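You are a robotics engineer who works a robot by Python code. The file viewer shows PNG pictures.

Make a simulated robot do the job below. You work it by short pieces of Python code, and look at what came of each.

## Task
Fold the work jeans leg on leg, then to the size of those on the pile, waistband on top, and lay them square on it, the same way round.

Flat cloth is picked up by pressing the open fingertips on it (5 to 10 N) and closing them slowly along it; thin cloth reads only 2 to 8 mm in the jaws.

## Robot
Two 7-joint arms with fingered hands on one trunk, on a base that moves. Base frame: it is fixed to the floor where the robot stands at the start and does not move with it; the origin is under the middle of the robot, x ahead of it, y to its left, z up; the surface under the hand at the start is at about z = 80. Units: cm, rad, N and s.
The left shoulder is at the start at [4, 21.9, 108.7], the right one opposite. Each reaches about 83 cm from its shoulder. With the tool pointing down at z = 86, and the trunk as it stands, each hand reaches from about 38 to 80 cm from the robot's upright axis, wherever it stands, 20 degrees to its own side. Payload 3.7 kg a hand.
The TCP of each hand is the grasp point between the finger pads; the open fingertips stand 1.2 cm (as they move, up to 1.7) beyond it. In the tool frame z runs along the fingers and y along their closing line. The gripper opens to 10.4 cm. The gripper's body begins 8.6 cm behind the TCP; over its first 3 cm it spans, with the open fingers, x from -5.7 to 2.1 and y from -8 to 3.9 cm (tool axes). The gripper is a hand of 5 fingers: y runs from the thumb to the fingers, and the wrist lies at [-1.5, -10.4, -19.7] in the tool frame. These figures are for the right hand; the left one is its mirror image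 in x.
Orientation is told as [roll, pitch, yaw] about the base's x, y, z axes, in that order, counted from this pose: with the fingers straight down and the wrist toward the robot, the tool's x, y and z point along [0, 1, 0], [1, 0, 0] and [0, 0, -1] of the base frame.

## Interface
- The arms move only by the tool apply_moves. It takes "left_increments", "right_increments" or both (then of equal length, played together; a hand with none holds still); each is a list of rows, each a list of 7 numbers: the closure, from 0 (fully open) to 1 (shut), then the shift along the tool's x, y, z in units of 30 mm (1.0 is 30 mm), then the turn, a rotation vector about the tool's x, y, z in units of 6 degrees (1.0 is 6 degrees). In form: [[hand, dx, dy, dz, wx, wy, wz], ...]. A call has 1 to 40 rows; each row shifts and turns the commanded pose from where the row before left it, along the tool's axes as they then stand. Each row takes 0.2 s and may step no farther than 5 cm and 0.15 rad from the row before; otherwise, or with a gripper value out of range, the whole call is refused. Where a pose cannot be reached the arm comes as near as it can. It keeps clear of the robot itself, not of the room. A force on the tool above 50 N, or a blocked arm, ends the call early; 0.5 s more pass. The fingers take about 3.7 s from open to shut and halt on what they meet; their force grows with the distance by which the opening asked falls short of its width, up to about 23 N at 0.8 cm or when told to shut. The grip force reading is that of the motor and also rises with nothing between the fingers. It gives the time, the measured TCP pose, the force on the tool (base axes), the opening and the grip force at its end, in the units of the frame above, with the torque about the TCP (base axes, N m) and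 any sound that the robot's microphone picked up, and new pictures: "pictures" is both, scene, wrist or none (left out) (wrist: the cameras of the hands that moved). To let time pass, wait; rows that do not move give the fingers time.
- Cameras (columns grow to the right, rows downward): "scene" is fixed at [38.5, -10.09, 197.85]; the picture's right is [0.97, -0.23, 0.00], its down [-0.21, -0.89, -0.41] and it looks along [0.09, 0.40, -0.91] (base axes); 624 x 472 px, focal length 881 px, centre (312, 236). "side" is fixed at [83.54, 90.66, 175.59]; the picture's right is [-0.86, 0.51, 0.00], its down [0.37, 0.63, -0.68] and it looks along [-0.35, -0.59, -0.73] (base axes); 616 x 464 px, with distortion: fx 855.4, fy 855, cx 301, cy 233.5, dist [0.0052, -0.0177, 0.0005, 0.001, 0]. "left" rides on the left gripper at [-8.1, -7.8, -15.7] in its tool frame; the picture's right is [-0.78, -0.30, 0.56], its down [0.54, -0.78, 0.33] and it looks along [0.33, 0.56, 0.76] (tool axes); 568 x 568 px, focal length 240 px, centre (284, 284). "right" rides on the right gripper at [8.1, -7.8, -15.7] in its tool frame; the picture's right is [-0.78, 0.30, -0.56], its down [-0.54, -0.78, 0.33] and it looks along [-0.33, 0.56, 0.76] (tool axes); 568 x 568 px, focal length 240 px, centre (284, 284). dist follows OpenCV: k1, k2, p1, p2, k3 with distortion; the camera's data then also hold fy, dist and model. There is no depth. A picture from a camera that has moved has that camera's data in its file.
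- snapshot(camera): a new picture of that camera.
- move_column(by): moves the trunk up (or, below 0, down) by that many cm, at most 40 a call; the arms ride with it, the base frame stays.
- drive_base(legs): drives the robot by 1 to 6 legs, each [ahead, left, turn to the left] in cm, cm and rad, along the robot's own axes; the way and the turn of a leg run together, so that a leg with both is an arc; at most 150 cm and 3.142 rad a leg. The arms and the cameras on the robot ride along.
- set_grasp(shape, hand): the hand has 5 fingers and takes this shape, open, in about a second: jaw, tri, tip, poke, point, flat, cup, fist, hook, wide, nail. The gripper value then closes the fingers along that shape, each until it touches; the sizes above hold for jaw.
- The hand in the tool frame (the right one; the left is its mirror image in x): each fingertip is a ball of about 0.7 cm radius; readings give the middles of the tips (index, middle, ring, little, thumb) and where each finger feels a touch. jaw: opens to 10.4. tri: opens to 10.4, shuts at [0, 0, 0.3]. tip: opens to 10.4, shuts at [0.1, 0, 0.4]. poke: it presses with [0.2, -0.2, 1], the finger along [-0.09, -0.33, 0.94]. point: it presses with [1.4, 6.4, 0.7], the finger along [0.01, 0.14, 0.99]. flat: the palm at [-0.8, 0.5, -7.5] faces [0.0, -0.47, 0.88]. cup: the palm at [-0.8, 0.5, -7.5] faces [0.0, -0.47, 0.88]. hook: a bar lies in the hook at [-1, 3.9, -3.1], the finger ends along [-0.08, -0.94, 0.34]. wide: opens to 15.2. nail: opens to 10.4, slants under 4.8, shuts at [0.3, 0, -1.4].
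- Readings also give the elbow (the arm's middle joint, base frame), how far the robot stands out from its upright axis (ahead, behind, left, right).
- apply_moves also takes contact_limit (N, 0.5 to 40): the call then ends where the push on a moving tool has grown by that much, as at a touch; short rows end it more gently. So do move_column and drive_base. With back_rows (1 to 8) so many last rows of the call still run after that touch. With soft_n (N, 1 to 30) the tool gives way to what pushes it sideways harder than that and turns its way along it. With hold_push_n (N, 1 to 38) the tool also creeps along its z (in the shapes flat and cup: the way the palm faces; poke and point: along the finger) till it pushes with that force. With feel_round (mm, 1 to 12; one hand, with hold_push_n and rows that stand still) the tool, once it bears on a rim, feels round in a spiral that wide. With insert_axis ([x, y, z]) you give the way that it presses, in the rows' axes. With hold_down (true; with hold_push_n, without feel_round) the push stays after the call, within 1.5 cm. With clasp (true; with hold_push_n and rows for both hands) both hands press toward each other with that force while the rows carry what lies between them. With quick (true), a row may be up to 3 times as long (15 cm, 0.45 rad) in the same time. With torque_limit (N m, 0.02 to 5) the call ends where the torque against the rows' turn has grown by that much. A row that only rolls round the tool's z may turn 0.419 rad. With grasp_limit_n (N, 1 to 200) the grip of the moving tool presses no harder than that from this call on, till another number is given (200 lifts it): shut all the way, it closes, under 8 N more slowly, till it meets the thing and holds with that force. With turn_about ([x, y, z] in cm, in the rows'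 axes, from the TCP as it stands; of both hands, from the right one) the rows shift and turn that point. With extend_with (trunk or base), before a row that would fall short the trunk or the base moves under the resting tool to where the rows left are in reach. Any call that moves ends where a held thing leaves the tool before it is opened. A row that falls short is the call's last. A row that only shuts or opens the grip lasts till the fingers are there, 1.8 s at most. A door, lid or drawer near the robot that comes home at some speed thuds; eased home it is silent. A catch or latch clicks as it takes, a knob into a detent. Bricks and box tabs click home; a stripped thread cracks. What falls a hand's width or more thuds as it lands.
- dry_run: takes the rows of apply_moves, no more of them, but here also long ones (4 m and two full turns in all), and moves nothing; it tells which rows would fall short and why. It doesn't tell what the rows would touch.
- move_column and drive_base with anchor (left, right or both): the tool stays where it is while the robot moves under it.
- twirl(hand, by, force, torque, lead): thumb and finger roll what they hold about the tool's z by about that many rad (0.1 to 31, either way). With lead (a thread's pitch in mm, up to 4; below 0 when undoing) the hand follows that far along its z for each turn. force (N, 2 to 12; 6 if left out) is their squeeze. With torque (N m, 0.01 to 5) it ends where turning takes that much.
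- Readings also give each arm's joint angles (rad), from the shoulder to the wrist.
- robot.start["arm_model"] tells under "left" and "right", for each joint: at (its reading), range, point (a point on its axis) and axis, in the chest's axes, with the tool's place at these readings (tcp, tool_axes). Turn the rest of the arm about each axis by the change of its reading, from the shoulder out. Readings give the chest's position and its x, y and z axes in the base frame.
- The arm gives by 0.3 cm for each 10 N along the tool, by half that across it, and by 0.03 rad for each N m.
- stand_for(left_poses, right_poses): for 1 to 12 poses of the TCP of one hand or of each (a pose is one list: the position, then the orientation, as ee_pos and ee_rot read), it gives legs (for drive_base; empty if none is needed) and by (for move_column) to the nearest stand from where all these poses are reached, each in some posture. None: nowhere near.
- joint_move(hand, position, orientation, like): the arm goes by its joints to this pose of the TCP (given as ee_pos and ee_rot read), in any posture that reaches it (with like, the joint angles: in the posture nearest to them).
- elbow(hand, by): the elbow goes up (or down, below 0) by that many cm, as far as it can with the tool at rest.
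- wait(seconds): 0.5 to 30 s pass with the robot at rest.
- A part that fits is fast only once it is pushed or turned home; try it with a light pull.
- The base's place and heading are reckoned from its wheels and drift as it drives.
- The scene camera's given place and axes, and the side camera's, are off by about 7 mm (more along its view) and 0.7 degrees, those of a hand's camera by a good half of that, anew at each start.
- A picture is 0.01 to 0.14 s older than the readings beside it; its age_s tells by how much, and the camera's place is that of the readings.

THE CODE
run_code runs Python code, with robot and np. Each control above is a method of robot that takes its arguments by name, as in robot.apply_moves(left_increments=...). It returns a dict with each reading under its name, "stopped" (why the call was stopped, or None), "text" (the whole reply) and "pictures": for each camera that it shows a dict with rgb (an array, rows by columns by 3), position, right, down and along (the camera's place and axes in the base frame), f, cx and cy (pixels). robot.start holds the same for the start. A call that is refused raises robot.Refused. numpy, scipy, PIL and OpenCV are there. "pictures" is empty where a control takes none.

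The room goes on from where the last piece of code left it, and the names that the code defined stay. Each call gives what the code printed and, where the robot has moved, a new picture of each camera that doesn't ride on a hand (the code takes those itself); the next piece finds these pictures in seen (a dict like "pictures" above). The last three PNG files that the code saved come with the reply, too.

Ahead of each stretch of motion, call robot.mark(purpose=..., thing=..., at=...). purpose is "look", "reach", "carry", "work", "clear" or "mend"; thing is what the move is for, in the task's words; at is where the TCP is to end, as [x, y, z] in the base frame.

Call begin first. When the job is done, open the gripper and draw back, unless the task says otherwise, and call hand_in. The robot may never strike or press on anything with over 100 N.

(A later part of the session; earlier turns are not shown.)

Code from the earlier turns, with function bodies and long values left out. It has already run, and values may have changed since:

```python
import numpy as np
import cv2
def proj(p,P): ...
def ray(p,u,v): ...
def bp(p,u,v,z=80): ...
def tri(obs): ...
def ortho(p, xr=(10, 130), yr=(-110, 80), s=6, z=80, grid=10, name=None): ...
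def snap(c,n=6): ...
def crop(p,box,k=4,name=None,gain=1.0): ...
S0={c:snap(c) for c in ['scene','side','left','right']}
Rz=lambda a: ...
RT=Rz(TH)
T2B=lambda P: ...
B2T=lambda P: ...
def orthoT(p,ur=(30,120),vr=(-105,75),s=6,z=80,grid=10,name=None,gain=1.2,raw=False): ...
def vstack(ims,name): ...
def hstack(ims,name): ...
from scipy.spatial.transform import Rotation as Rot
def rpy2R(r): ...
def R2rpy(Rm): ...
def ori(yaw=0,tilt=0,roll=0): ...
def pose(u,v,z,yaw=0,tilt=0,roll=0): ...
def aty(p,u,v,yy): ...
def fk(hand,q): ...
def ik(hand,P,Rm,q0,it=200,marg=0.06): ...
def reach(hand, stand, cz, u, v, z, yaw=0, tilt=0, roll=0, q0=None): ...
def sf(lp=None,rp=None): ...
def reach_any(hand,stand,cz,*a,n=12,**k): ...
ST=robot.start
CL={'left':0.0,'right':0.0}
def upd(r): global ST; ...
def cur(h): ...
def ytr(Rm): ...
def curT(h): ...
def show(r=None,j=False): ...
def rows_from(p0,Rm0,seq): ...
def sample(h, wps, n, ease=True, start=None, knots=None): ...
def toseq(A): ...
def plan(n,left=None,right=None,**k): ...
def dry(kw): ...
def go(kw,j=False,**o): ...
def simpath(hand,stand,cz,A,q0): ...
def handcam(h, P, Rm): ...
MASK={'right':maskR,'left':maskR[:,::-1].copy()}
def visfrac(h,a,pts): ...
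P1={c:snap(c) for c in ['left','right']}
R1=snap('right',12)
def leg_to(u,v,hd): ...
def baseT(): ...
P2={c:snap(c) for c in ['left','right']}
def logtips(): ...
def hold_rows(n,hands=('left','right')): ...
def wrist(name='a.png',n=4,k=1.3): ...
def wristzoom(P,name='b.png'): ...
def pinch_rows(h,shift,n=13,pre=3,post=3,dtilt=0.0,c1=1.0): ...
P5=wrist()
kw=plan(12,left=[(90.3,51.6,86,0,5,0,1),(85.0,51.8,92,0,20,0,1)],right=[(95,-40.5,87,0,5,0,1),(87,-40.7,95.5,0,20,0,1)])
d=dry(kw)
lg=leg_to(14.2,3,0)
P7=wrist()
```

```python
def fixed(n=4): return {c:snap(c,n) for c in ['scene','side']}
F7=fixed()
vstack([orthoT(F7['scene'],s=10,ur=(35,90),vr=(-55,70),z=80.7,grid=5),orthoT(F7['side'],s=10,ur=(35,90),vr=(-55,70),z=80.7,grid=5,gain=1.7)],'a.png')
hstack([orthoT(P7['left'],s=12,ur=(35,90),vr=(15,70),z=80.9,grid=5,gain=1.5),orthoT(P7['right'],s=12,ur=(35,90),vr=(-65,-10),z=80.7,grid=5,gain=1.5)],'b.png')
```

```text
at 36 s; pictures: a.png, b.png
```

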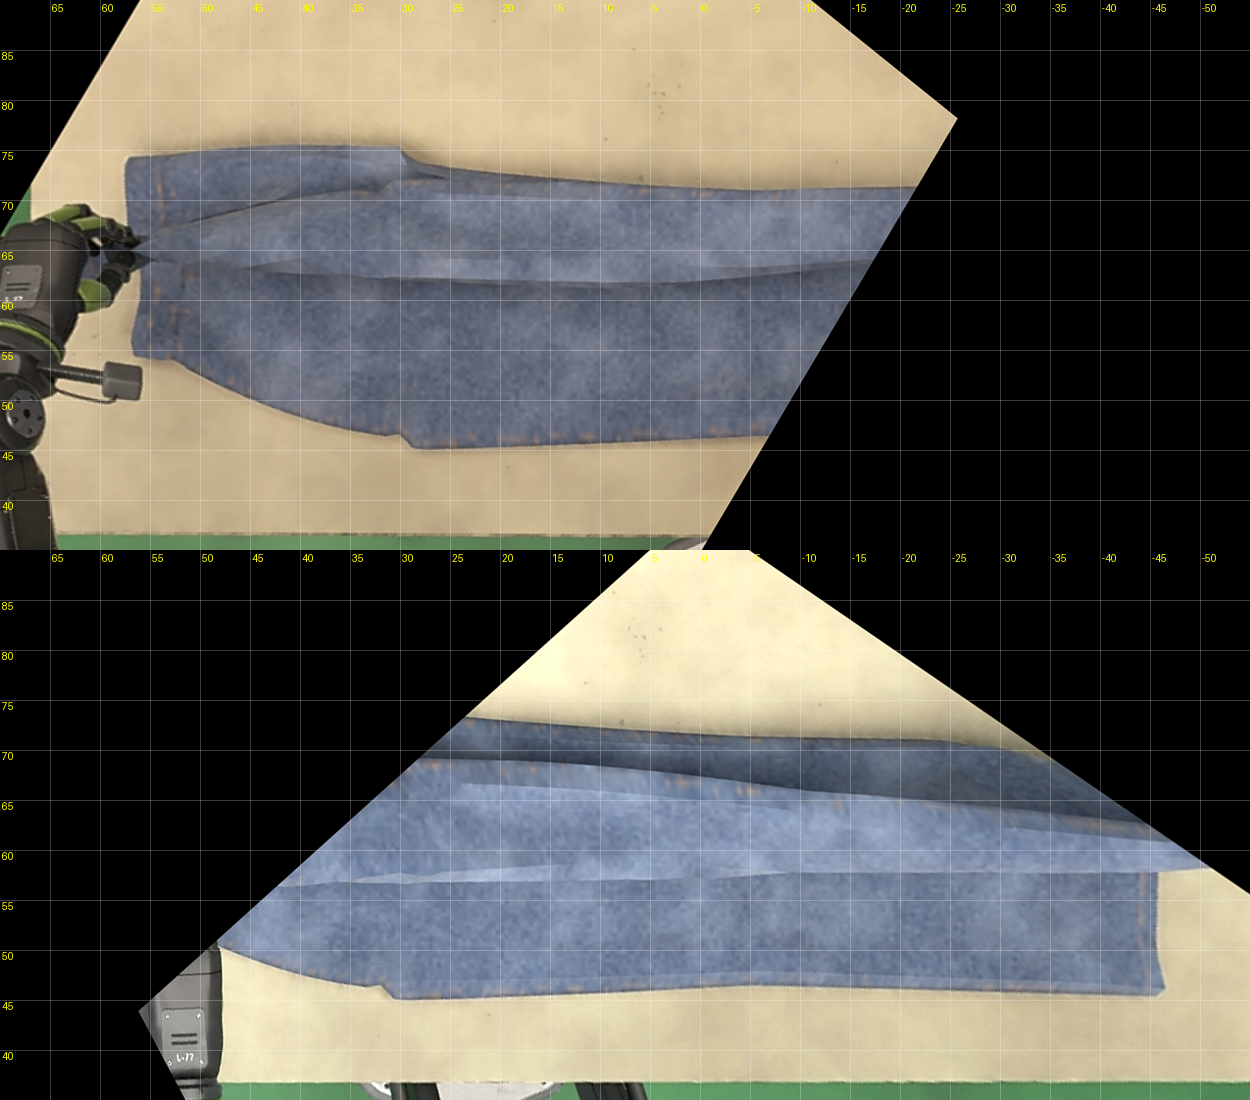

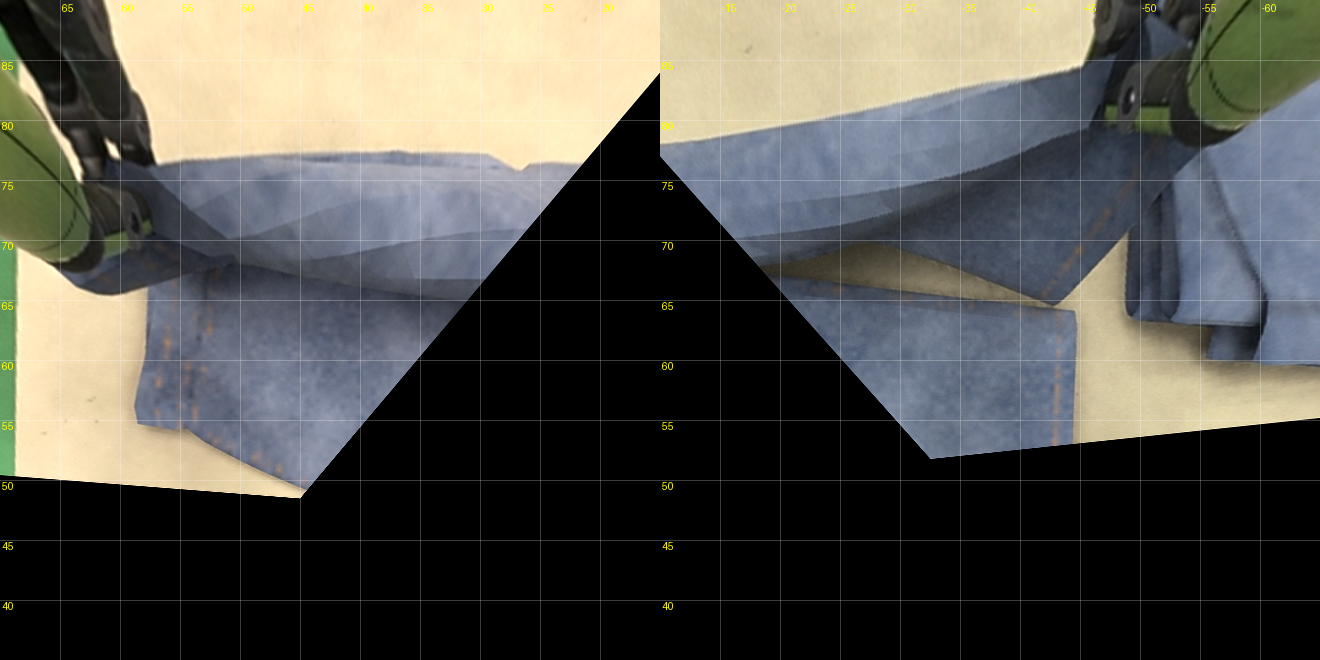

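```python
kw=plan(12,left=[(58.8,52.5,88.3,0,35,0,1),(57.0,52.3,84.5,0,45,0,1)],right=[(55,-39.8,91.5,0,35,0,1),(48.0,-39.9,84.0,0,45,0,1)])
d=dry(kw)
if 'every row' in d['text']:
    go(kw,j=True)
    P8=wrist();F8=fixed()
    vstack([orthoT(F8['scene'],s=10,ur=(35,90),vr=(-55,70),z=81.2,grid=5),orthoT(F8['side'],s=10,ur=(35,90),vr=(-55,70),z=81.2,grid=5,gain=1.7)],'b.png')
```

```text
DRY: every row is in reach
left fingertips at the last pose, as now bent (base frame): [[40.3, 66.6, 85.1], [39.7, 68.4, 85.1], [38.6, 69.9, 84.9], [37.4, 71.1, 86.0], [38.8, 66.8, 84.5]]
right fingertips at the last pose, as now bent (base frame): [[58.5, -22.2, 84.3], [58.8, -24.6, 84.1], [58.8, -26.2, 84.0], [58.5, -28.0, 85.0], [57.7, -23.3, 83.7]]
stopped None t 39.5 base [12.51, 7.24, 0.311] chest [12.3, 7.03, 118.75]
left T [57.1 52.3 84.4  0.  44.9  0.3] F [ 0.5 -0.6 -1.3] w 0.8 gf 23.0 elb [ 9. 42. 93.] [-0.387, 0.524, 0.515, 1.676, 1.869, -0.398, -1.272]
right T [ 48.1 -39.9  83.9  -0.1  44.9  -0. ] F [ 0.5  2.2 -0.3] w 0.0 gf 23.1 elb [  1. -40. 104.] [-0.935, 0.726, 0.358, 1.967, 0.864, 0.265, -0.07]
  > left joints allow a turn about the tool's z of: [4.712, -0.175]
  > right joints allow a turn about the tool's z of: [0.698, -4.363]
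at 40 s; pictures: scene, side, a.png, b.png
```

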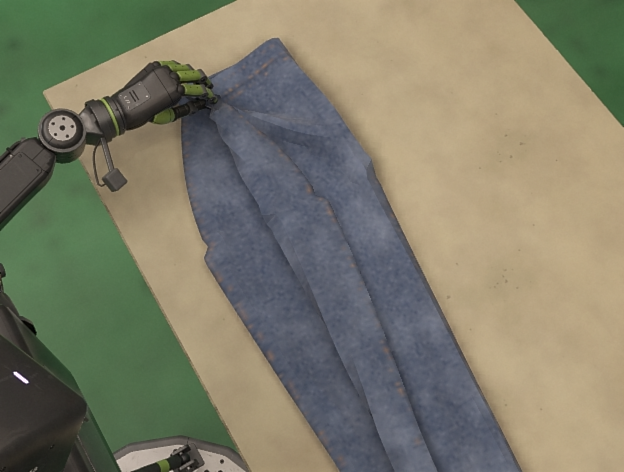

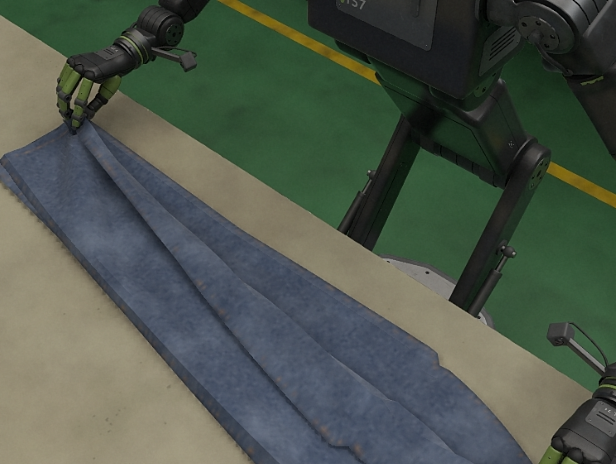

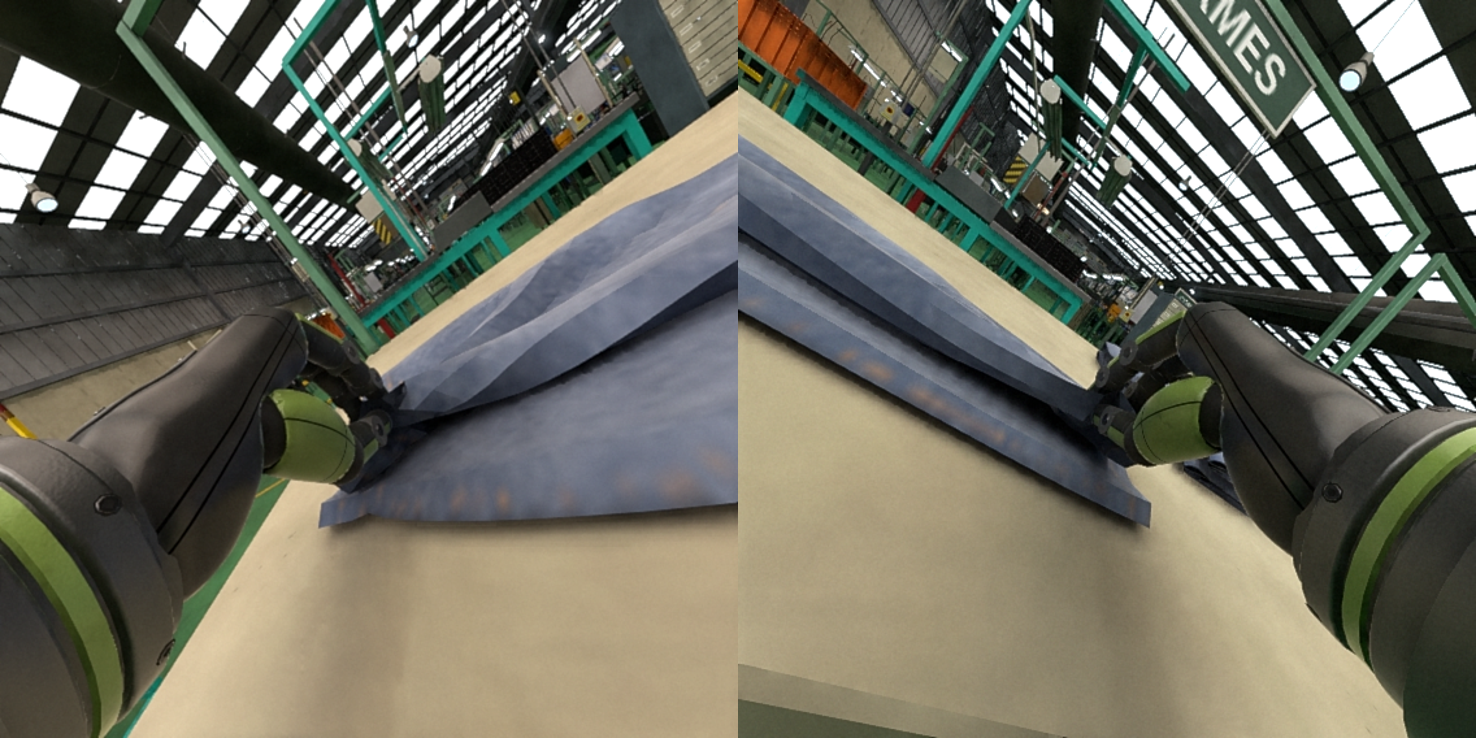

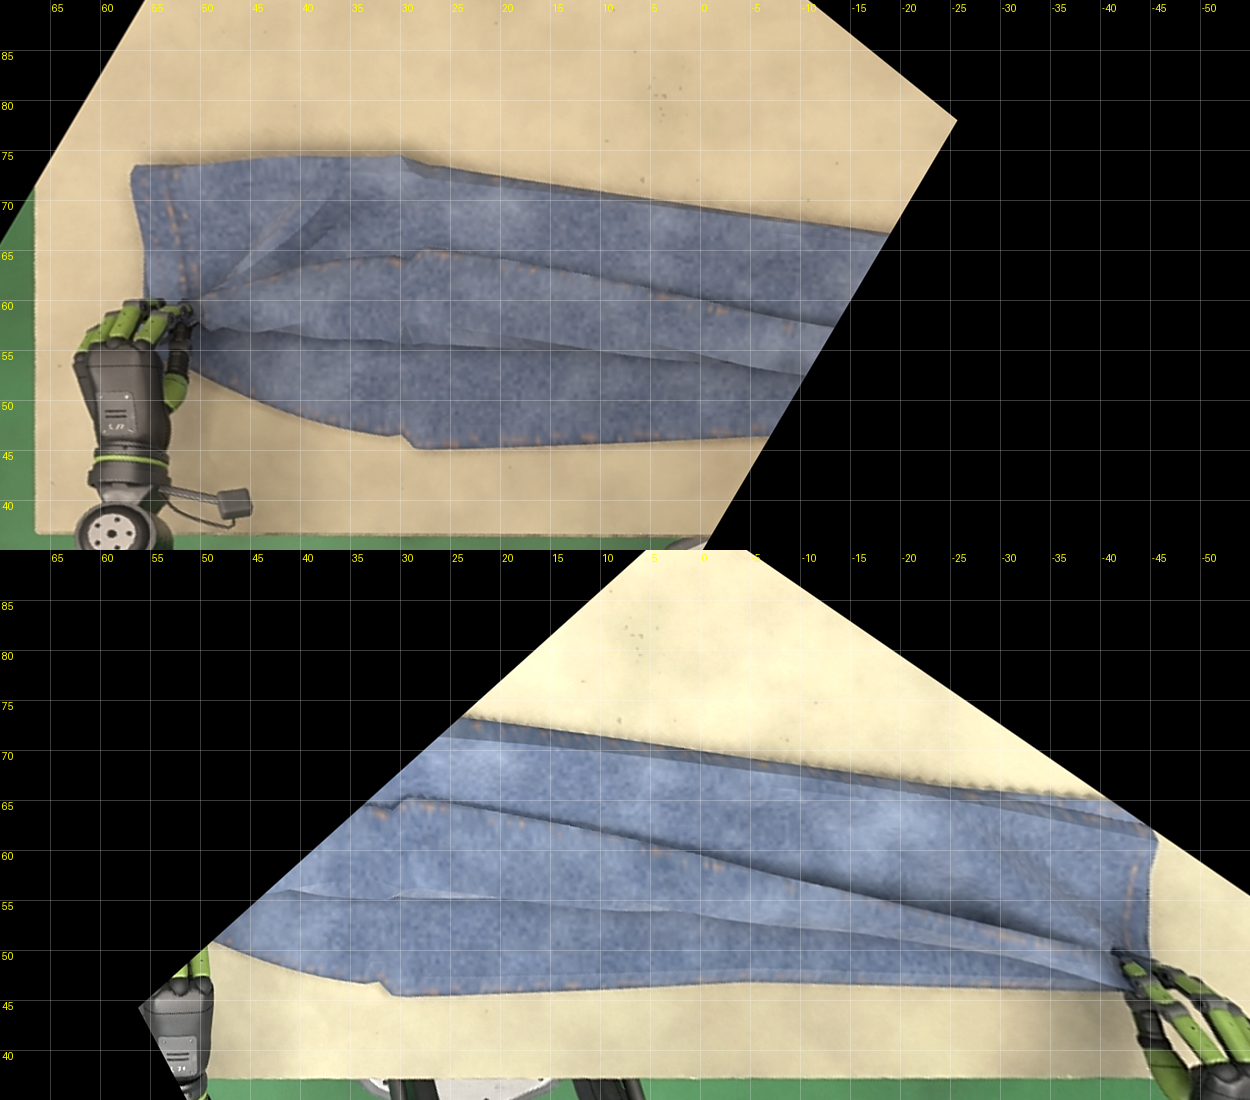

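```python
robot.mark(purpose='clear',thing='work jeans',at=list(T2B([46,-38,92])))
def release_rows(h,c1=0.68,n=6,ysh=0.9):
    return [[CL[h]+(c1-CL[h])*(i+1)/n,0,ysh/3/n,0,0,0,0] for i in range(n)]
def chain(h,first,wps,n,**k):
    # rows 'first' (tool increments), then a smooth path through wps
    p,Rm=cur(h)
    for r_ in first:
        p=p+Rm@(np.array(r_[1:4])*3);Rm=Rm@Rot.from_rotvec(np.array(r_[4:])*np.radians(6)).as_matrix()
    A=sample(h,wps,n,start=np.r_[B2T(p),ytr(Rm),first[-1][0]],**k)
    return first+rows_from(p,Rm,toseq(A))
kw={'left_increments':chain('left',release_rows('left'),[(52,52.3,85.8,0,43,0,0.6),(49,50,94,0,25,0,0.5)],9),
    'right_increments':chain('right',release_rows('right'),[(43.5,-39.9,85.3,0,43,0,0.6),(42,-39,94,0,25,0,0.5)],9)}
d=dry(kw)
if 'every row' in d['text']:
    go(kw,j=True)
    P9=wrist();F9=fixed()
    vstack([orthoT(F9['scene'],s=10,ur=(35,90),vr=(-55,70),z=81.5,grid=5),orthoT(F9['side'],s=10,ur=(35,90),vr=(-55,70),z=81.5,grid=5,gain=1.7)],'b.png')
```

```text
DRY: every row is in reach
left fingertips at the last pose, as now bent (base frame): [[33.4, 62.0, 94.2], [32.8, 63.9, 94.2], [31.7, 65.3, 94.2], [30.8, 66.6, 95.6], [31.8, 62.2, 94.1]]
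right fingertips at the last pose, as now bent (base frame): [[52.4, -23.2, 94.0], [52.7, -25.5, 94.0], [52.7, -27.2, 94.1], [52.8, -28.8, 95.2], [51.5, -24.3, 93.8]]
stopped None t 45.6 base [12.51, 7.24, 0.311] chest [12.21, 7.05, 118.7]
left T [49.  50.  93.9 -0.2 25.4 -0.3] F [ 0.4 -0.2 -0.8] w 5.11 gf 0.1 elb [  2.  48. 104.] [-0.852, 0.775, 0.873, 2.175, 1.182, -0.648, -0.105]
right T [ 42.  -38.9  94.    0.1  25.3   0.2] F [-0.   0.5 -0.5] w 5.05 gf 0.0 elb [ -1. -31.  97.] [-0.759, 0.342, 1.002, 2.423, -1.922, 0.948, 2.805]
  > left joints allow a turn about the tool's z of: [3.491, -5.236]
  > right joints allow a turn about the tool's z of: [0.175, -4.014]
at 46 s; pictures: scene, side, a.png, b.png
```

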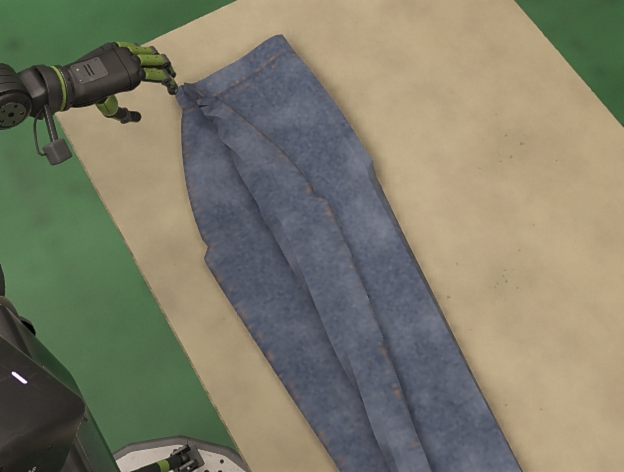

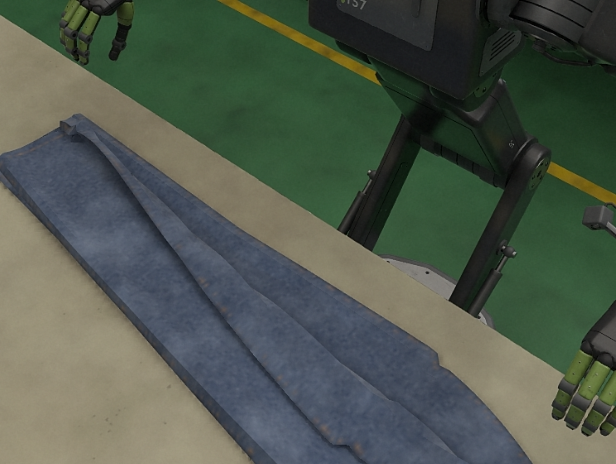

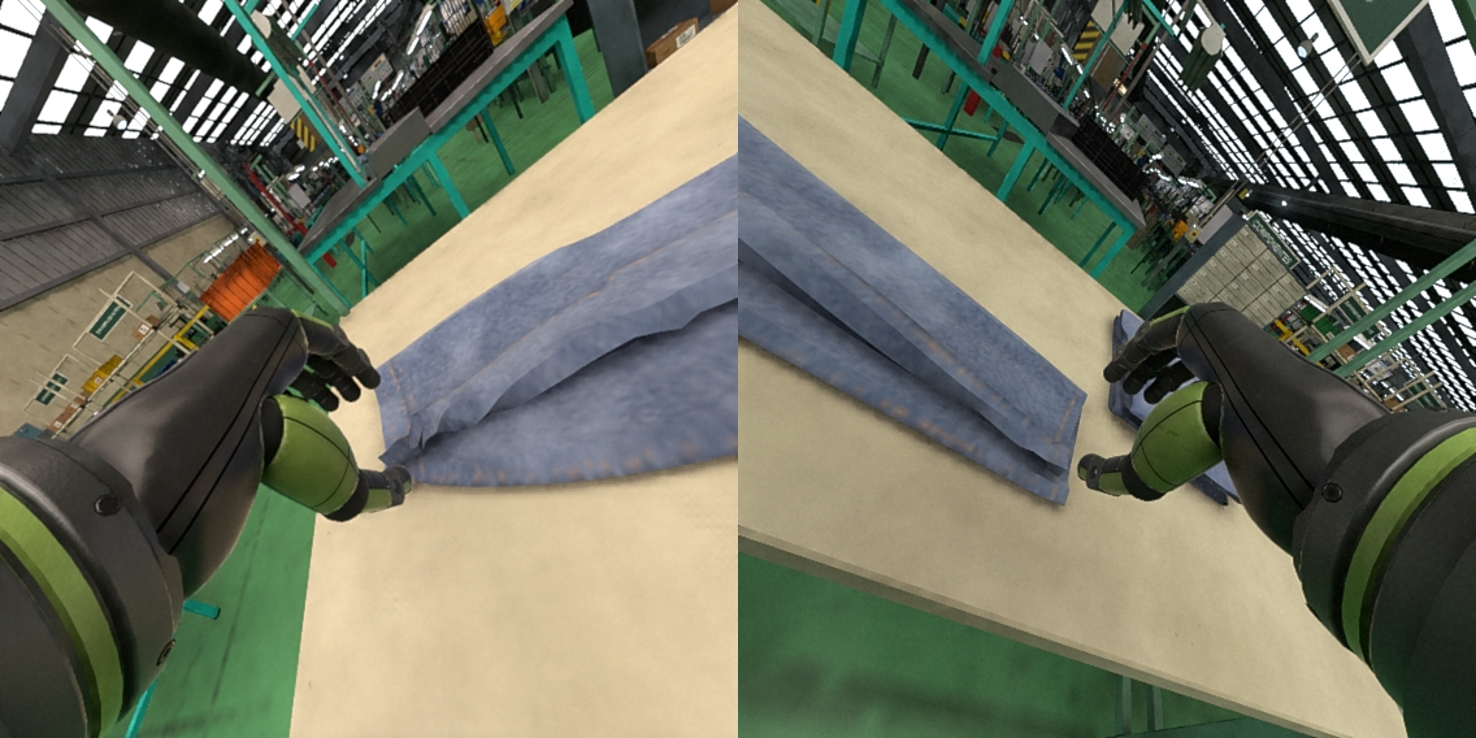

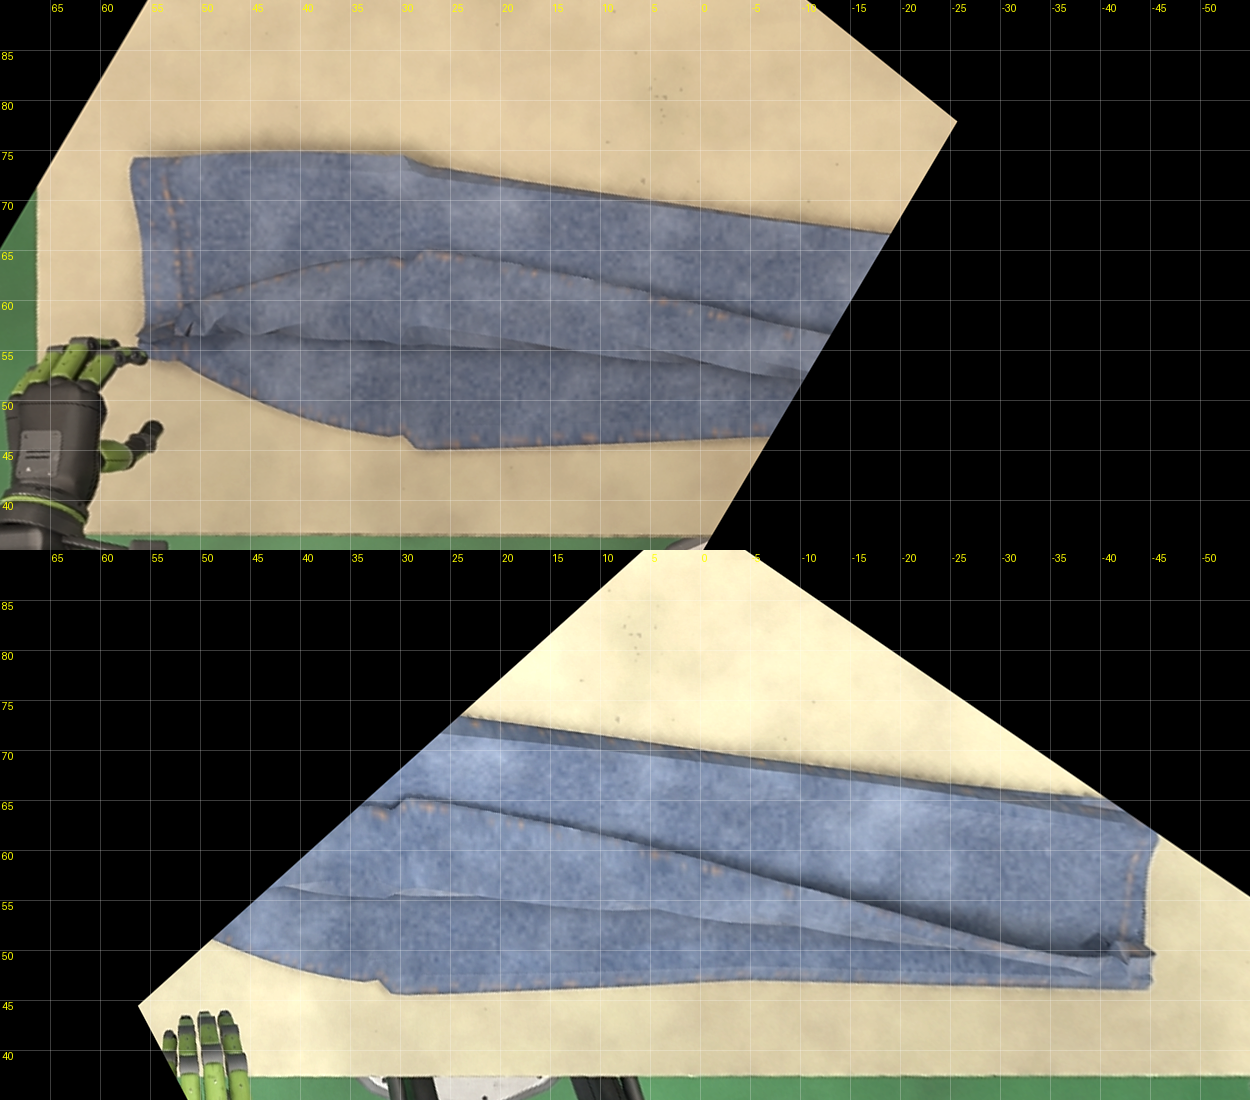

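```python
from scipy.optimize import least_squares
from scipy.ndimage import gaussian_filter, uniform_filter
def hp(im,s1=0.8,s2=5):
    g=np.log(im.astype(np.float32).mean(2)+8)
    h=gaussian_filter(g,s1)-gaussian_filter(g,s2)
    return (h/np.sqrt(gaussian_filter(h*h,8)+1e-5)).astype(np.float32)
def match(pa,pb,pts,z,s=6,half=22,srch=22,ur=(30,120),vr=(-105,75)):
    A=orthoT(pa,ur,vr,s,z,raw=True);B=orthoT(pb,ur,vr,s,z,raw=True);Ah,Bh=hp(A),hp(B);out=[]
    for u,v in pts:
        r=int((ur[1]-u)*s);c=int((vr[1]-v)*s)
        if r-half-srch<0 or c-half-srch<0: continue
        t=Ah[r-half:r+half,c-half:c+half];w=Bh[r-half-srch:r+half+srch,c-half-srch:c+half+srch]
        if A[r-half:r+half,c-half:c+half].max(2).min()==0 or B[r-half:r+half,c-half:c+half].max(2).min()==0: continue
        m=cv2.matchTemplate(w,t,cv2.TM_CCOEFF_NORMED);_,mx,_,(j,i)=cv2.minMaxLoc(m)
        if 0<i<m.shape[0]-1 and 0<j<m.shape[1]-1:
            di=(m[i-1,j]-m[i+1,j])/(2*(m[i-1,j]-2*mx+m[i+1,j]));dj=(m[i,j-1]-m[i,j+1])/(2*(m[i,j-1]-2*mx+m[i,j+1]))
            u0=ur[1]-r/s;v0=vr[1]-c/s
            out.append((u0,v0,u0-(i+di-srch)/s,v0-(j+dj-srch)/s,mx))
    return np.array(out)
pts=[(u,v) for u in (52,56,60) for v in np.arange(-8,36,5)]+[(u,v) for u in (82,) for v in np.arange(-8,12,4)]
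M=match(S0['scene'],S0['side'],pts,80.8)
print(np.c_[M[:,:2],M[:,2:4]-M[:,:2],M[:,4]].round(2))
```

```text
[[ 5.20e+01 -3.00e+00  1.40e-01  1.30e+00  6.60e-01]
 [ 5.20e+01  2.00e+00  1.00e-01  1.32e+00  8.10e-01]
 [ 5.20e+01  7.00e+00  5.00e-02  1.39e+00  8.30e-01]
 [ 5.20e+01  1.20e+01  3.00e-02  1.48e+00  9.20e-01]
 [ 5.20e+01  1.70e+01  4.00e-02  1.61e+00  9.20e-01]
 [ 5.20e+01  2.20e+01  1.00e-02  1.71e+00  9.30e-01]
 [ 5.20e+01  2.70e+01  1.00e-02  1.81e+00  9.50e-01]
 [ 5.20e+01  3.20e+01 -3.00e-02  1.88e+00  6.20e-01]
 [ 5.60e+01 -3.00e+00  1.90e-01  1.33e+00  9.40e-01]
 [ 5.60e+01  2.00e+00  1.70e-01  1.41e+00  9.40e-01]
 [ 5.60e+01  7.00e+00  1.50e-01  1.49e+00  9.70e-01]
 [ 5.60e+01  1.20e+01  1.20e-01  1.55e+00  9.40e-01]
 [ 5.60e+01  1.70e+01  8.00e-02  1.64e+00  9.40e-01]
 [ 5.60e+01  2.20e+01  5.00e-02  1.71e+00  9.30e-01]
 [ 5.60e+01  2.70e+01  5.00e-02  1.82e+00  9.60e-01]
 [ 5.60e+01  3.20e+01  2.00e-02  1.89e+00  7.90e-01]
 [ 6.00e+01 -8.00e+00  1.90e-01  1.25e+00  8.40e-01]
 [ 6.00e+01 -3.00e+00  2.20e-01  1.33e+00  9.30e-01]
 [ 6.00e+01  2.00e+00  2.20e-01  1.44e+00  9.30e-01]
 [ 6.00e+01  7.00e+00  1.90e-01  1.51e+00  9.70e-01]
 [ 6.00e+01  1.20e+01  1.40e-01  1.56e+00  9.40e-01]
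 [ 6.00e+01  1.70e+01  8.00e-02  1.61e+00  9.20e-01]
 [ 6.00e+01  2.20e+01  7.00e-02  1.71e+00  9.20e-01]
 [ 6.00e+01  2.70e+01  5.00e-02  1.79e+00  8.80e-01]
 [ 8.20e+01 -4.00e+00  2.90e-01  1.35e+00  7.40e-01]
 [ 8.20e+01  0.00e+00  3.00e-01  1.43e+00  7.50e-01]
 [ 8.20e+01  4.00e+00  2.70e-01  1.47e+00  5.90e-01]]
at 46 s; pictures: none, as the robot has not moved
```

```python
def oncloth0(u,v,m=3.5):
    d=abs(u-73.2)
    if v>56-m or v<-45+m: return False
    inner=0 if v>29 else 8.8*((29-v)/74)**0.75
    outer=27.2 if v<-5 else (27.2+1.6*(v+5)/34 if v<29 else 27.5-7*((v-29)/24)**2)
    return d<outer-m and (v>29+m or d>inner+m+1)
def ontable0(u,v,m=4.5):
    if not(36+m<u<111-m and -105+m<v<67-m): return False
    if 56<u<100+m and -82-m<v<-48+m: return False
    return not any(oncloth0(u+a,v+b,-1) for a in(-m,0,m) for b in (-m,0,m))
shots={'sc':S0['scene'],'sd':S0['side'],'L0':S0['left'],'R0':S0['right'],'L1':P1['left'],'R1':R1,'L2':P2['left'],'R2':P2['right']}
def unmasked(nm,P):
    p=shots[nm];uv=proj(p,T2B(P))
    if not np.isfinite(uv).all(): return False
    H,W_=p['rgb'].shape[:2]
    if not(8<uv[0]<W_-8 and 8<uv[1]<H-8): return False
    if nm[0] in 'LR':
        return not cv2.dilate(MASK['left' if nm[0]=='L' else 'right'],np.ones((31,31),np.uint8))[int(uv[1]),int(uv[0])]
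    return True
grid=[(u,v) for u in np.arange(41,108,5) for v in np.arange(-100,64,6)]
kinds={0:[g for g in grid if oncloth0(*g)],1:[g for g in grid if ontable0(*g)]}
vis={nm:{g for k in kinds for g in kinds[k] if unmasked(nm,[*g,80.5])} for nm in shots}
OBS=[];names=list(shots)
for i,a in enumerate(names):
    for b in names[i+1:]:
        for k,z in ((0,80.8),(1,80.2)):
            pts=[g for g in kinds[k] if g in vis[a] and g in vis[b]]
            if not pts: continue
            M=match(shots[a],shots[b],pts,z,half=22,srch=24,vr=(-115,75),ur=(25,125))
            if len(M)==0: continue
            M=M[M[:,4]>0.66]
            for m in M: OBS.append((a,b,k,proj(shots[a],T2B([m[0],m[1],z])),proj(shots[b],T2B([m[2],m[3],z]))))
            if len(M): print(a,b,k,len(M),end=' | ')
print(len(OBS))
```

```text
sc sd 0 20 | sc L0 0 36 | sc L0 1 3 | sc R0 0 26 | sc L1 0 40 | sc L1 1 2 | sc L2 0 14 | sd L0 0 33 | sd R0 0 21 | sd L1 0 12 | sd R1 0 1 | sd R1 1 3 | L0 R0 0 52 | L0 R0 1 8 | L0 L1 0 40 | L0 L1 1 5 | L0 R1 0 8 | L0 R1 1 4 | L0 R2 0 6 | L0 R2 1 7 | R0 L1 0 32 | R0 L1 1 5 | R0 R1 0 8 | R0 R1 1 11 | R0 R2 0 5 | R0 R2 1 6 | L1 R1 0 2 | L1 L2 0 1 | L1 R2 0 1 | R1 R2 0 7 | R1 R2 1 1 | 420
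at 46 s; pictures: none, as the robot has not moved
```

```python
def perturb(p,x):
    # x: rotation (rad, camera axes), shift (cm, camera axes)
    C=np.c_[p['right'],p['down'],p['along']];C2=C@Rot.from_rotvec(x[:3]).as_matrix()
    q=dict(p);q['right'],q['down'],q['along']=C2.T;q['position']=p['position']+C@x[3:6];return q
def drift(p,d,c):
    Rm=Rz(d[2]);q=dict(p)
    for k in('right','down','along'):q[k]=Rm@p[k]
    q['position']=Rm@(p['position']-c)+c+np.r_[d[:2],0];return q
def rays(p,UV):
    UV=np.asarray(UV,float).reshape(-1,2)
    if 'dist' in p:
        K=np.array([[p['f'],0,p['cx']],[0,p['fy'],p['cy']],[0,0,1.]]);xy=cv2.undistortPoints(UV[:,None],K,np.array(p['dist']))[:,0]
    else: xy=(UV-[p['cx'],p['cy']])/p['f']
    return xy[:,:1]*p['right']+xy[:,1:]*p['down']+p['along']
def bps(p,UV,z):
    d=rays(p,UV);return p['position']+d*((z-p['position'][2])/d[:,2])[:,None]
hs=['L0','R0','L1','R1','L2','R2']
def cams(x):
    c={'sc':perturb(shots['sc'],x[0:6]),'sd':perturb(shots['sd'],x[6:12])}
    for i,n in enumerate(hs):
        p=perturb(shots[n],(x[12:18] if n[0]=='L' else x[18:24])+x[24+6*i:30+6*i])
        if n[1]=='2':p=drift(p,x[60:63],np.array([33.67,13.67,0]))
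        c[n]=p
    return c
grp={}
for a,b,k,pa,pb in OBS: grp.setdefault((a,b,k),[]).append(np.r_[pa,pb])
grp={k:np.array(v) for k,v in grp.items()}
sig=np.r_[[.008]*3,[.6]*3,[.008]*3,[.6]*3,[.005]*3,[.3]*3,[.005]*3,[.3]*3,np.tile([.003]*3+[.2]*3,6),[.5,.5,.008],.5,.25]
def res(x):
    c=cams(x);zt=80.2+x[64];zz=(zt+0.6+x[63],zt);r=[x/sig]
    for (a,b,k),m in grp.items():
        r.append(((bps(c[a],m[:,:2],zz[k])-bps(c[b],m[:,2:],zz[k]))[:,:2]/0.1).ravel())
    return np.concatenate(r)
so=least_squares(res,np.zeros(65),loss='soft_l1',x_scale=sig);X=so.x
np.set_printoptions(suppress=True,linewidth=170)
print(np.median(abs(res(X)[65:]))*0.1,X[:24].reshape(4,6).round(3),X[60:].round(3),X[24:60].reshape(6,6).round(3),sep='\n')
CAL={'scene':X[0:6],'side':X[6:12],'left':X[12:18],'right':X[18:24]}
snap_raw=snap
def snap(c,n=6): return perturb(snap_raw(c,n),CAL[c])
def hmap(pa,pb,ur,vr,zs=np.arange(79.5,88,0.1),s=6,win=13):
    C=[]
    for z in zs:
        a=hp(orthoT(pa,ur,vr,s,z,raw=True));b=hp(orthoT(pb,ur,vr,s,z,raw=True))
        C.append(uniform_filter(a*b,win)/np.sqrt(uniform_filter(a*a,win)*uniform_filter(b*b,win)+1e-6))
    C=np.array(C);return zs[C.argmax(0)],C.max(0)
def hprint(H,Q,ur,vr,us,vs,s=6):
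    print('   u\\v',' '.join('%5.0f'%v for v in vs))
    for u in us:
        print('%6.1f'%u,' '.join(('%5.1f'%H[int((ur[1]-u)*s),int((vr[1]-v)*s)] if Q[int((ur[1]-u)*s),int((vr[1]-v)*s)]>0.55 else '    .') for v in vs))
F9=fixed(8)
ur,vr=(40,80),(-20,50)
H,Q=hmap(F9['scene'],F9['side'],ur,vr)
hprint(H,Q,ur,vr,np.arange(73,44,-1.5),np.arange(40,-14,-5))
```

```text
0.01900095909462607
[[ 0.009 -0.015  0.     0.546 -0.107 -0.32 ]
 [-0.     0.006 -0.002 -0.142 -0.203  0.816]
 [-0.009 -0.007 -0.    -0.306 -0.207  0.429]
 [-0.007  0.006 -0.001 -0.113  0.483 -0.569]]
[-0.827  0.195  0.006  0.053 -0.046]
[[ 0.002  0.002 -0.003 -0.109 -0.239 -0.004]
 [ 0.012 -0.003  0.007  0.165  0.043  0.021]
 [-0.003 -0.005  0.004 -0.028  0.007  0.041]
 [-0.004  0.005 -0.004 -0.127  0.019 -0.525]
 [-0.001 -0.001 -0.     0.028  0.075  0.078]
 [-0.003  0.001 -0.001 -0.071  0.055  0.049]]
   u\v    40    35    30    25    20    15    10     5     0    -5   -10
  73.0     .     .  85.0  79.5  80.4  81.0  80.1  80.2  80.1  80.4  79.9
  71.5     .     .     .     .  80.3  80.2  80.3  80.4  80.3  80.2  80.1
  70.0     .     .  86.5  82.1  81.7  80.3  80.3  80.2  80.3  81.6  80.2
  68.5     .     .     .  81.6  81.8  81.9  81.8  86.7  80.3  80.4  80.3
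  67.0     .     .     .  81.3  81.4  81.6  81.9  81.9  87.9  81.4  80.3
  65.5     .     .     .  81.4  81.2  81.4  81.7  81.7  81.7  81.8  81.9
  64.0     .  85.6  81.6  81.5  81.7  81.3  81.4  81.3  81.3  81.3  81.7
  62.5     .  81.6  82.0  82.1  81.7  81.7  81.3  81.3  81.3  81.3  81.3
  61.0     .  80.7  82.4  82.3  82.4  81.7  81.8  81.5  81.3  81.4  81.4
  59.5  84.7  82.8  82.6  82.6  82.6  82.5  82.4  81.9  82.0  81.3  81.4
  58.0     .  83.0  83.0  83.0  82.8  82.7  82.8  82.6  82.2  82.4  82.3
  56.5     .  82.6     .     .  83.0  82.8  82.8  82.9  82.7  82.5  87.9
  55.0  81.8  82.4     .  81.6  83.0  82.7  82.3  82.8  82.7  82.8  84.1
  53.5  80.8     .  81.1  81.3     .  82.6  82.1     .  82.5  81.6     .
  52.0  80.9  80.8  80.8  80.8  80.7  80.8  81.8  80.9  82.4  81.6     .
  50.5  81.0  80.9  80.8  80.8  80.8  80.9  80.9  80.8  80.8  87.9  81.2
  49.0  81.2  81.1  80.8  80.9  80.9  81.0  81.1  81.0  81.0     .  79.6
  47.5  80.9  81.1  81.0  81.0  81.1  81.3  81.3  81.3  86.0     .     .
  46.0  80.9  80.8  81.0  81.0  80.8  80.8  80.8  80.8  80.7  83.3     .
  44.5  80.3  80.3  80.7  80.8  80.7  80.8  80.7  80.7  80.5     .     .
at 46 s; pictures: none, as the robot has not moved
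```

```python
def tipy(c): return 5.85-5.15*c
def tcp_for(h,u,v,zb,yaw,tilt,roll,c,which='f'):
    # pose whose index/middle tips (or thumb) have their ball at (u,v) and its underside at zb
    t=np.array([(0.25 if h=='left' else -0.25),tipy(c),0.4]) if which=='f' else np.array([0,-tipy(c)-0.1,0.27])
    P=np.array([u,v,zb+0.7])-B2T(ori(yaw,tilt,roll)@t)
    return (*P,yaw,tilt,roll,c)
def tipsT(h):
    p,Rm=cur(h);return B2T(p+np.array(ST[h+'_fingertips'])@Rm.T)
a=orthoT(F9['scene'],s=11,ur=(40,80),vr=(-50,65),z=82,grid=5,gain=1.4);b=orthoT(F9['side'],s=11,ur=(40,80),vr=(-50,65),z=82,grid=5,gain=1.8);vstack([a,b],'c.png')
eL=tcp_for('left',66.5,25,84.5,0,-20,0,0.2);eR=tcp_for('right',60.5,-6,84.5,8,-20,0,0.2)
kw=plan(18,left=[(58,34,94,0,0,0,0.3),eL],right=[(53,-17,94,5,0,0,0.3),eR])
d=dry(kw)
bt=baseT()
for h,w in (('left',[(58,34,94,0,0,0,0.3),eL]),('right',[(53,-17,94,5,0,0,0.3),eR])):
    o=simpath(h,bt,118.7,sample(h,w,18),ST[h+'_joint angles']);print(h,o[-1],max(x[0] for x in o))
print(reach('right',bt,118.7,*eR[:6],q0=[0.3,0.7,0,1.7,0.7,-1.4,0.3]))
```

```text
DRY: right hand would fall short: row 4, 5, 6, 7, 8, 9, 10, 11, 12, 13 (row 4: joint 4 at its end (1 is at the shoulder); short by 1.9 cm and 0.017 rad; another posture of the arm reaches the last pose; with extend_with the robot looks for a place from which the rows are in reach)
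left fingertips at the last pose, as now bent (base frame): [[54.8, 42.6, 85.7], [54.4, 44.2, 85.6], [54.0, 45.9, 86.0], [54.1, 47.5, 87.1], [48.7, 41.3, 88.1]]
right fingertips at the last pose, as now bent (base frame): [[57.9, 12.4, 85.5], [58.7, 10.9, 85.5], [59.5, 9.4, 85.9], [60.7, 8.3, 86.9], [52.6, 9.2, 87.9]]
left (np.float64(0.007729359176873542), array([ 0.73383442,  0.63283429, -0.68194192,  1.74835153,  0.76211774, -1.68921106,  0.6488352 ]), array([ 36.53280821,  42.81545014, 100.34540487])) 0.016175473381703064
right (np.float64(11.597180955159018), array([ 0.32443367, -0.00506525,  0.02896704,  1.94593798, -2.80234   ,  1.94713   ,  2.94197   ]), array([ 30.21330948, -18.6849523 ,  89.29187819])) 11.597180955159018
(array([ 0.58164637,  0.29232371, -0.63342209,  1.93863013,  0.46734563, -1.94713   ,  0.6413778 ]), np.float64(0.002787378785105986), array([ 36.48593557, -26.75726868,  93.93279323]))
at 46 s; pictures: scene, side, c.png
```

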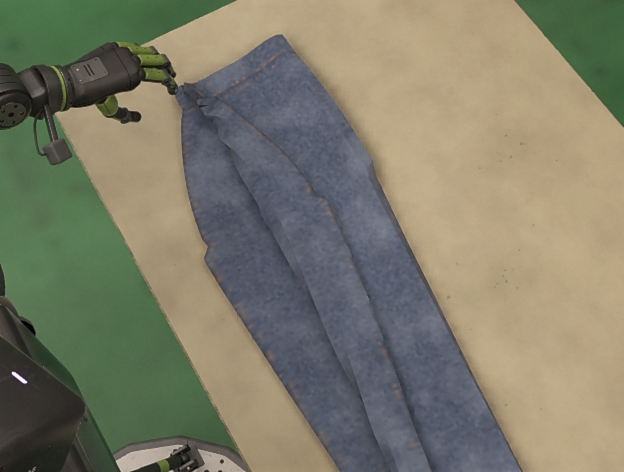

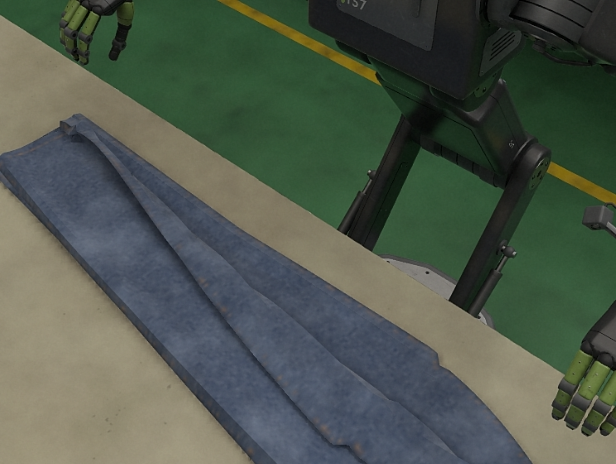

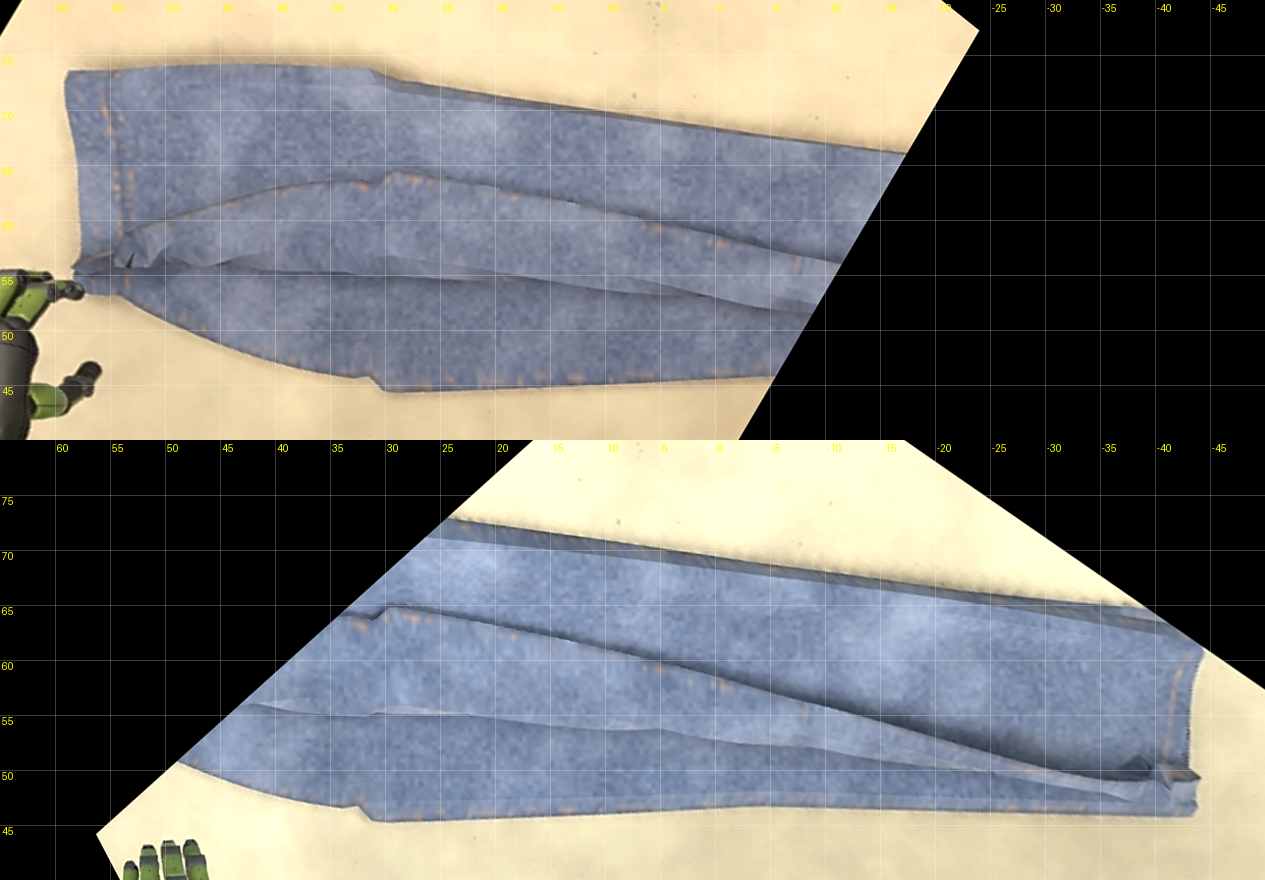

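```python
eL=tcp_for('left',66.0,27,84.0,0,-18,0,0.2);eR=tcp_for('right',58.3,-8,84.0,8,-18,0,0.2)
robot.mark(purpose='mend',thing='turned-back edge of the upper leg',at=list(T2B(eL[:3])))
upd(robot.drive_base(legs=[leg_to(2,5,0)]));bt=baseT();print(bt)
hR=list(eR);hR[2]+=7;hR[0]-=1
q,e,el=reach('right',bt,118.7,*hR[:6],q0=[0.5,0.7,-0.4,1.5,0.7,-1.5,0.3]);print(q.round(2),e,el)
q0=np.array(ST['right_joint angles']);Rs=RT@Rz(np.radians(bt[2]));c=T2B([bt[0],bt[1],118.7])
print([B2T(Rs@fk('right',q0+(q-q0)*t)[0]+c).round(0).tolist() for t in np.linspace(0,1,9)])
for nm,w in (('end',tcp_for('right',41,-8,84.0,8,-18,0,0.2)),('start',tcp_for('right',58,-8,81.3,8,-18,0,0.2))):
    print(nm,reach('right',bt,118.7,*w[:6],q0=q))
show(j=True)
```

```text
[ 1.89937884  5.15803839 -0.38315348]
[ 0.87  0.33 -0.61  1.66  0.62 -1.88  0.52] 0.0044229920391061425 [ 29.86891929 -26.29870222 100.32226813]
[[30.0, -37.0, 94.0], [38.0, -33.0, 101.0], [44.0, -34.0, 108.0], [49.0, -36.0, 110.0], [56.0, -35.0, 108.0], [62.0, -29.0, 103.0], [64.0, -19.0, 98.0], [60.0, -11.0, 94.0], [53.0, -8.0, 94.0]]
end (array([ 0.42970164,  0.50481589, -0.65906135,  2.25497938,  0.53066241, -1.92936938,  0.76839646]), np.float64(0.0001433699229676976), array([ 18.84681527, -31.30568728,  93.57778527]))
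start (array([ 0.72582334,  0.33438847, -0.66679363,  1.54096586,  0.53749929, -1.63596965,  0.4782627 ]), np.float64(0.0009153087035141473), array([ 26.96211619, -26.33843393,  97.0409752 ]))
stopped None t 47.5 base [0.27, 5.49, 0.297] chest [-0.15, 5.24, 118.7]
left T [37.1 51.6 93.9 -0.7 25.4 -0.3] F [ 1.1 -0.6 -0.4] w 5.11 gf 0.1 elb [-10.  50. 104.] [-0.852, 0.775, 0.873, 2.175, 1.18, -0.648, -0.103]
right T [ 29.3 -37.3  94.1  -0.4  25.3   0.2] F [-0.5  0.4 -0.2] w 5.05 gf 0.1 elb [-14. -29.  97.] [-0.759, 0.342, 1.0, 2.423, -1.922, 0.948, 2.805]
at 48 s; pictures: scene, side
```

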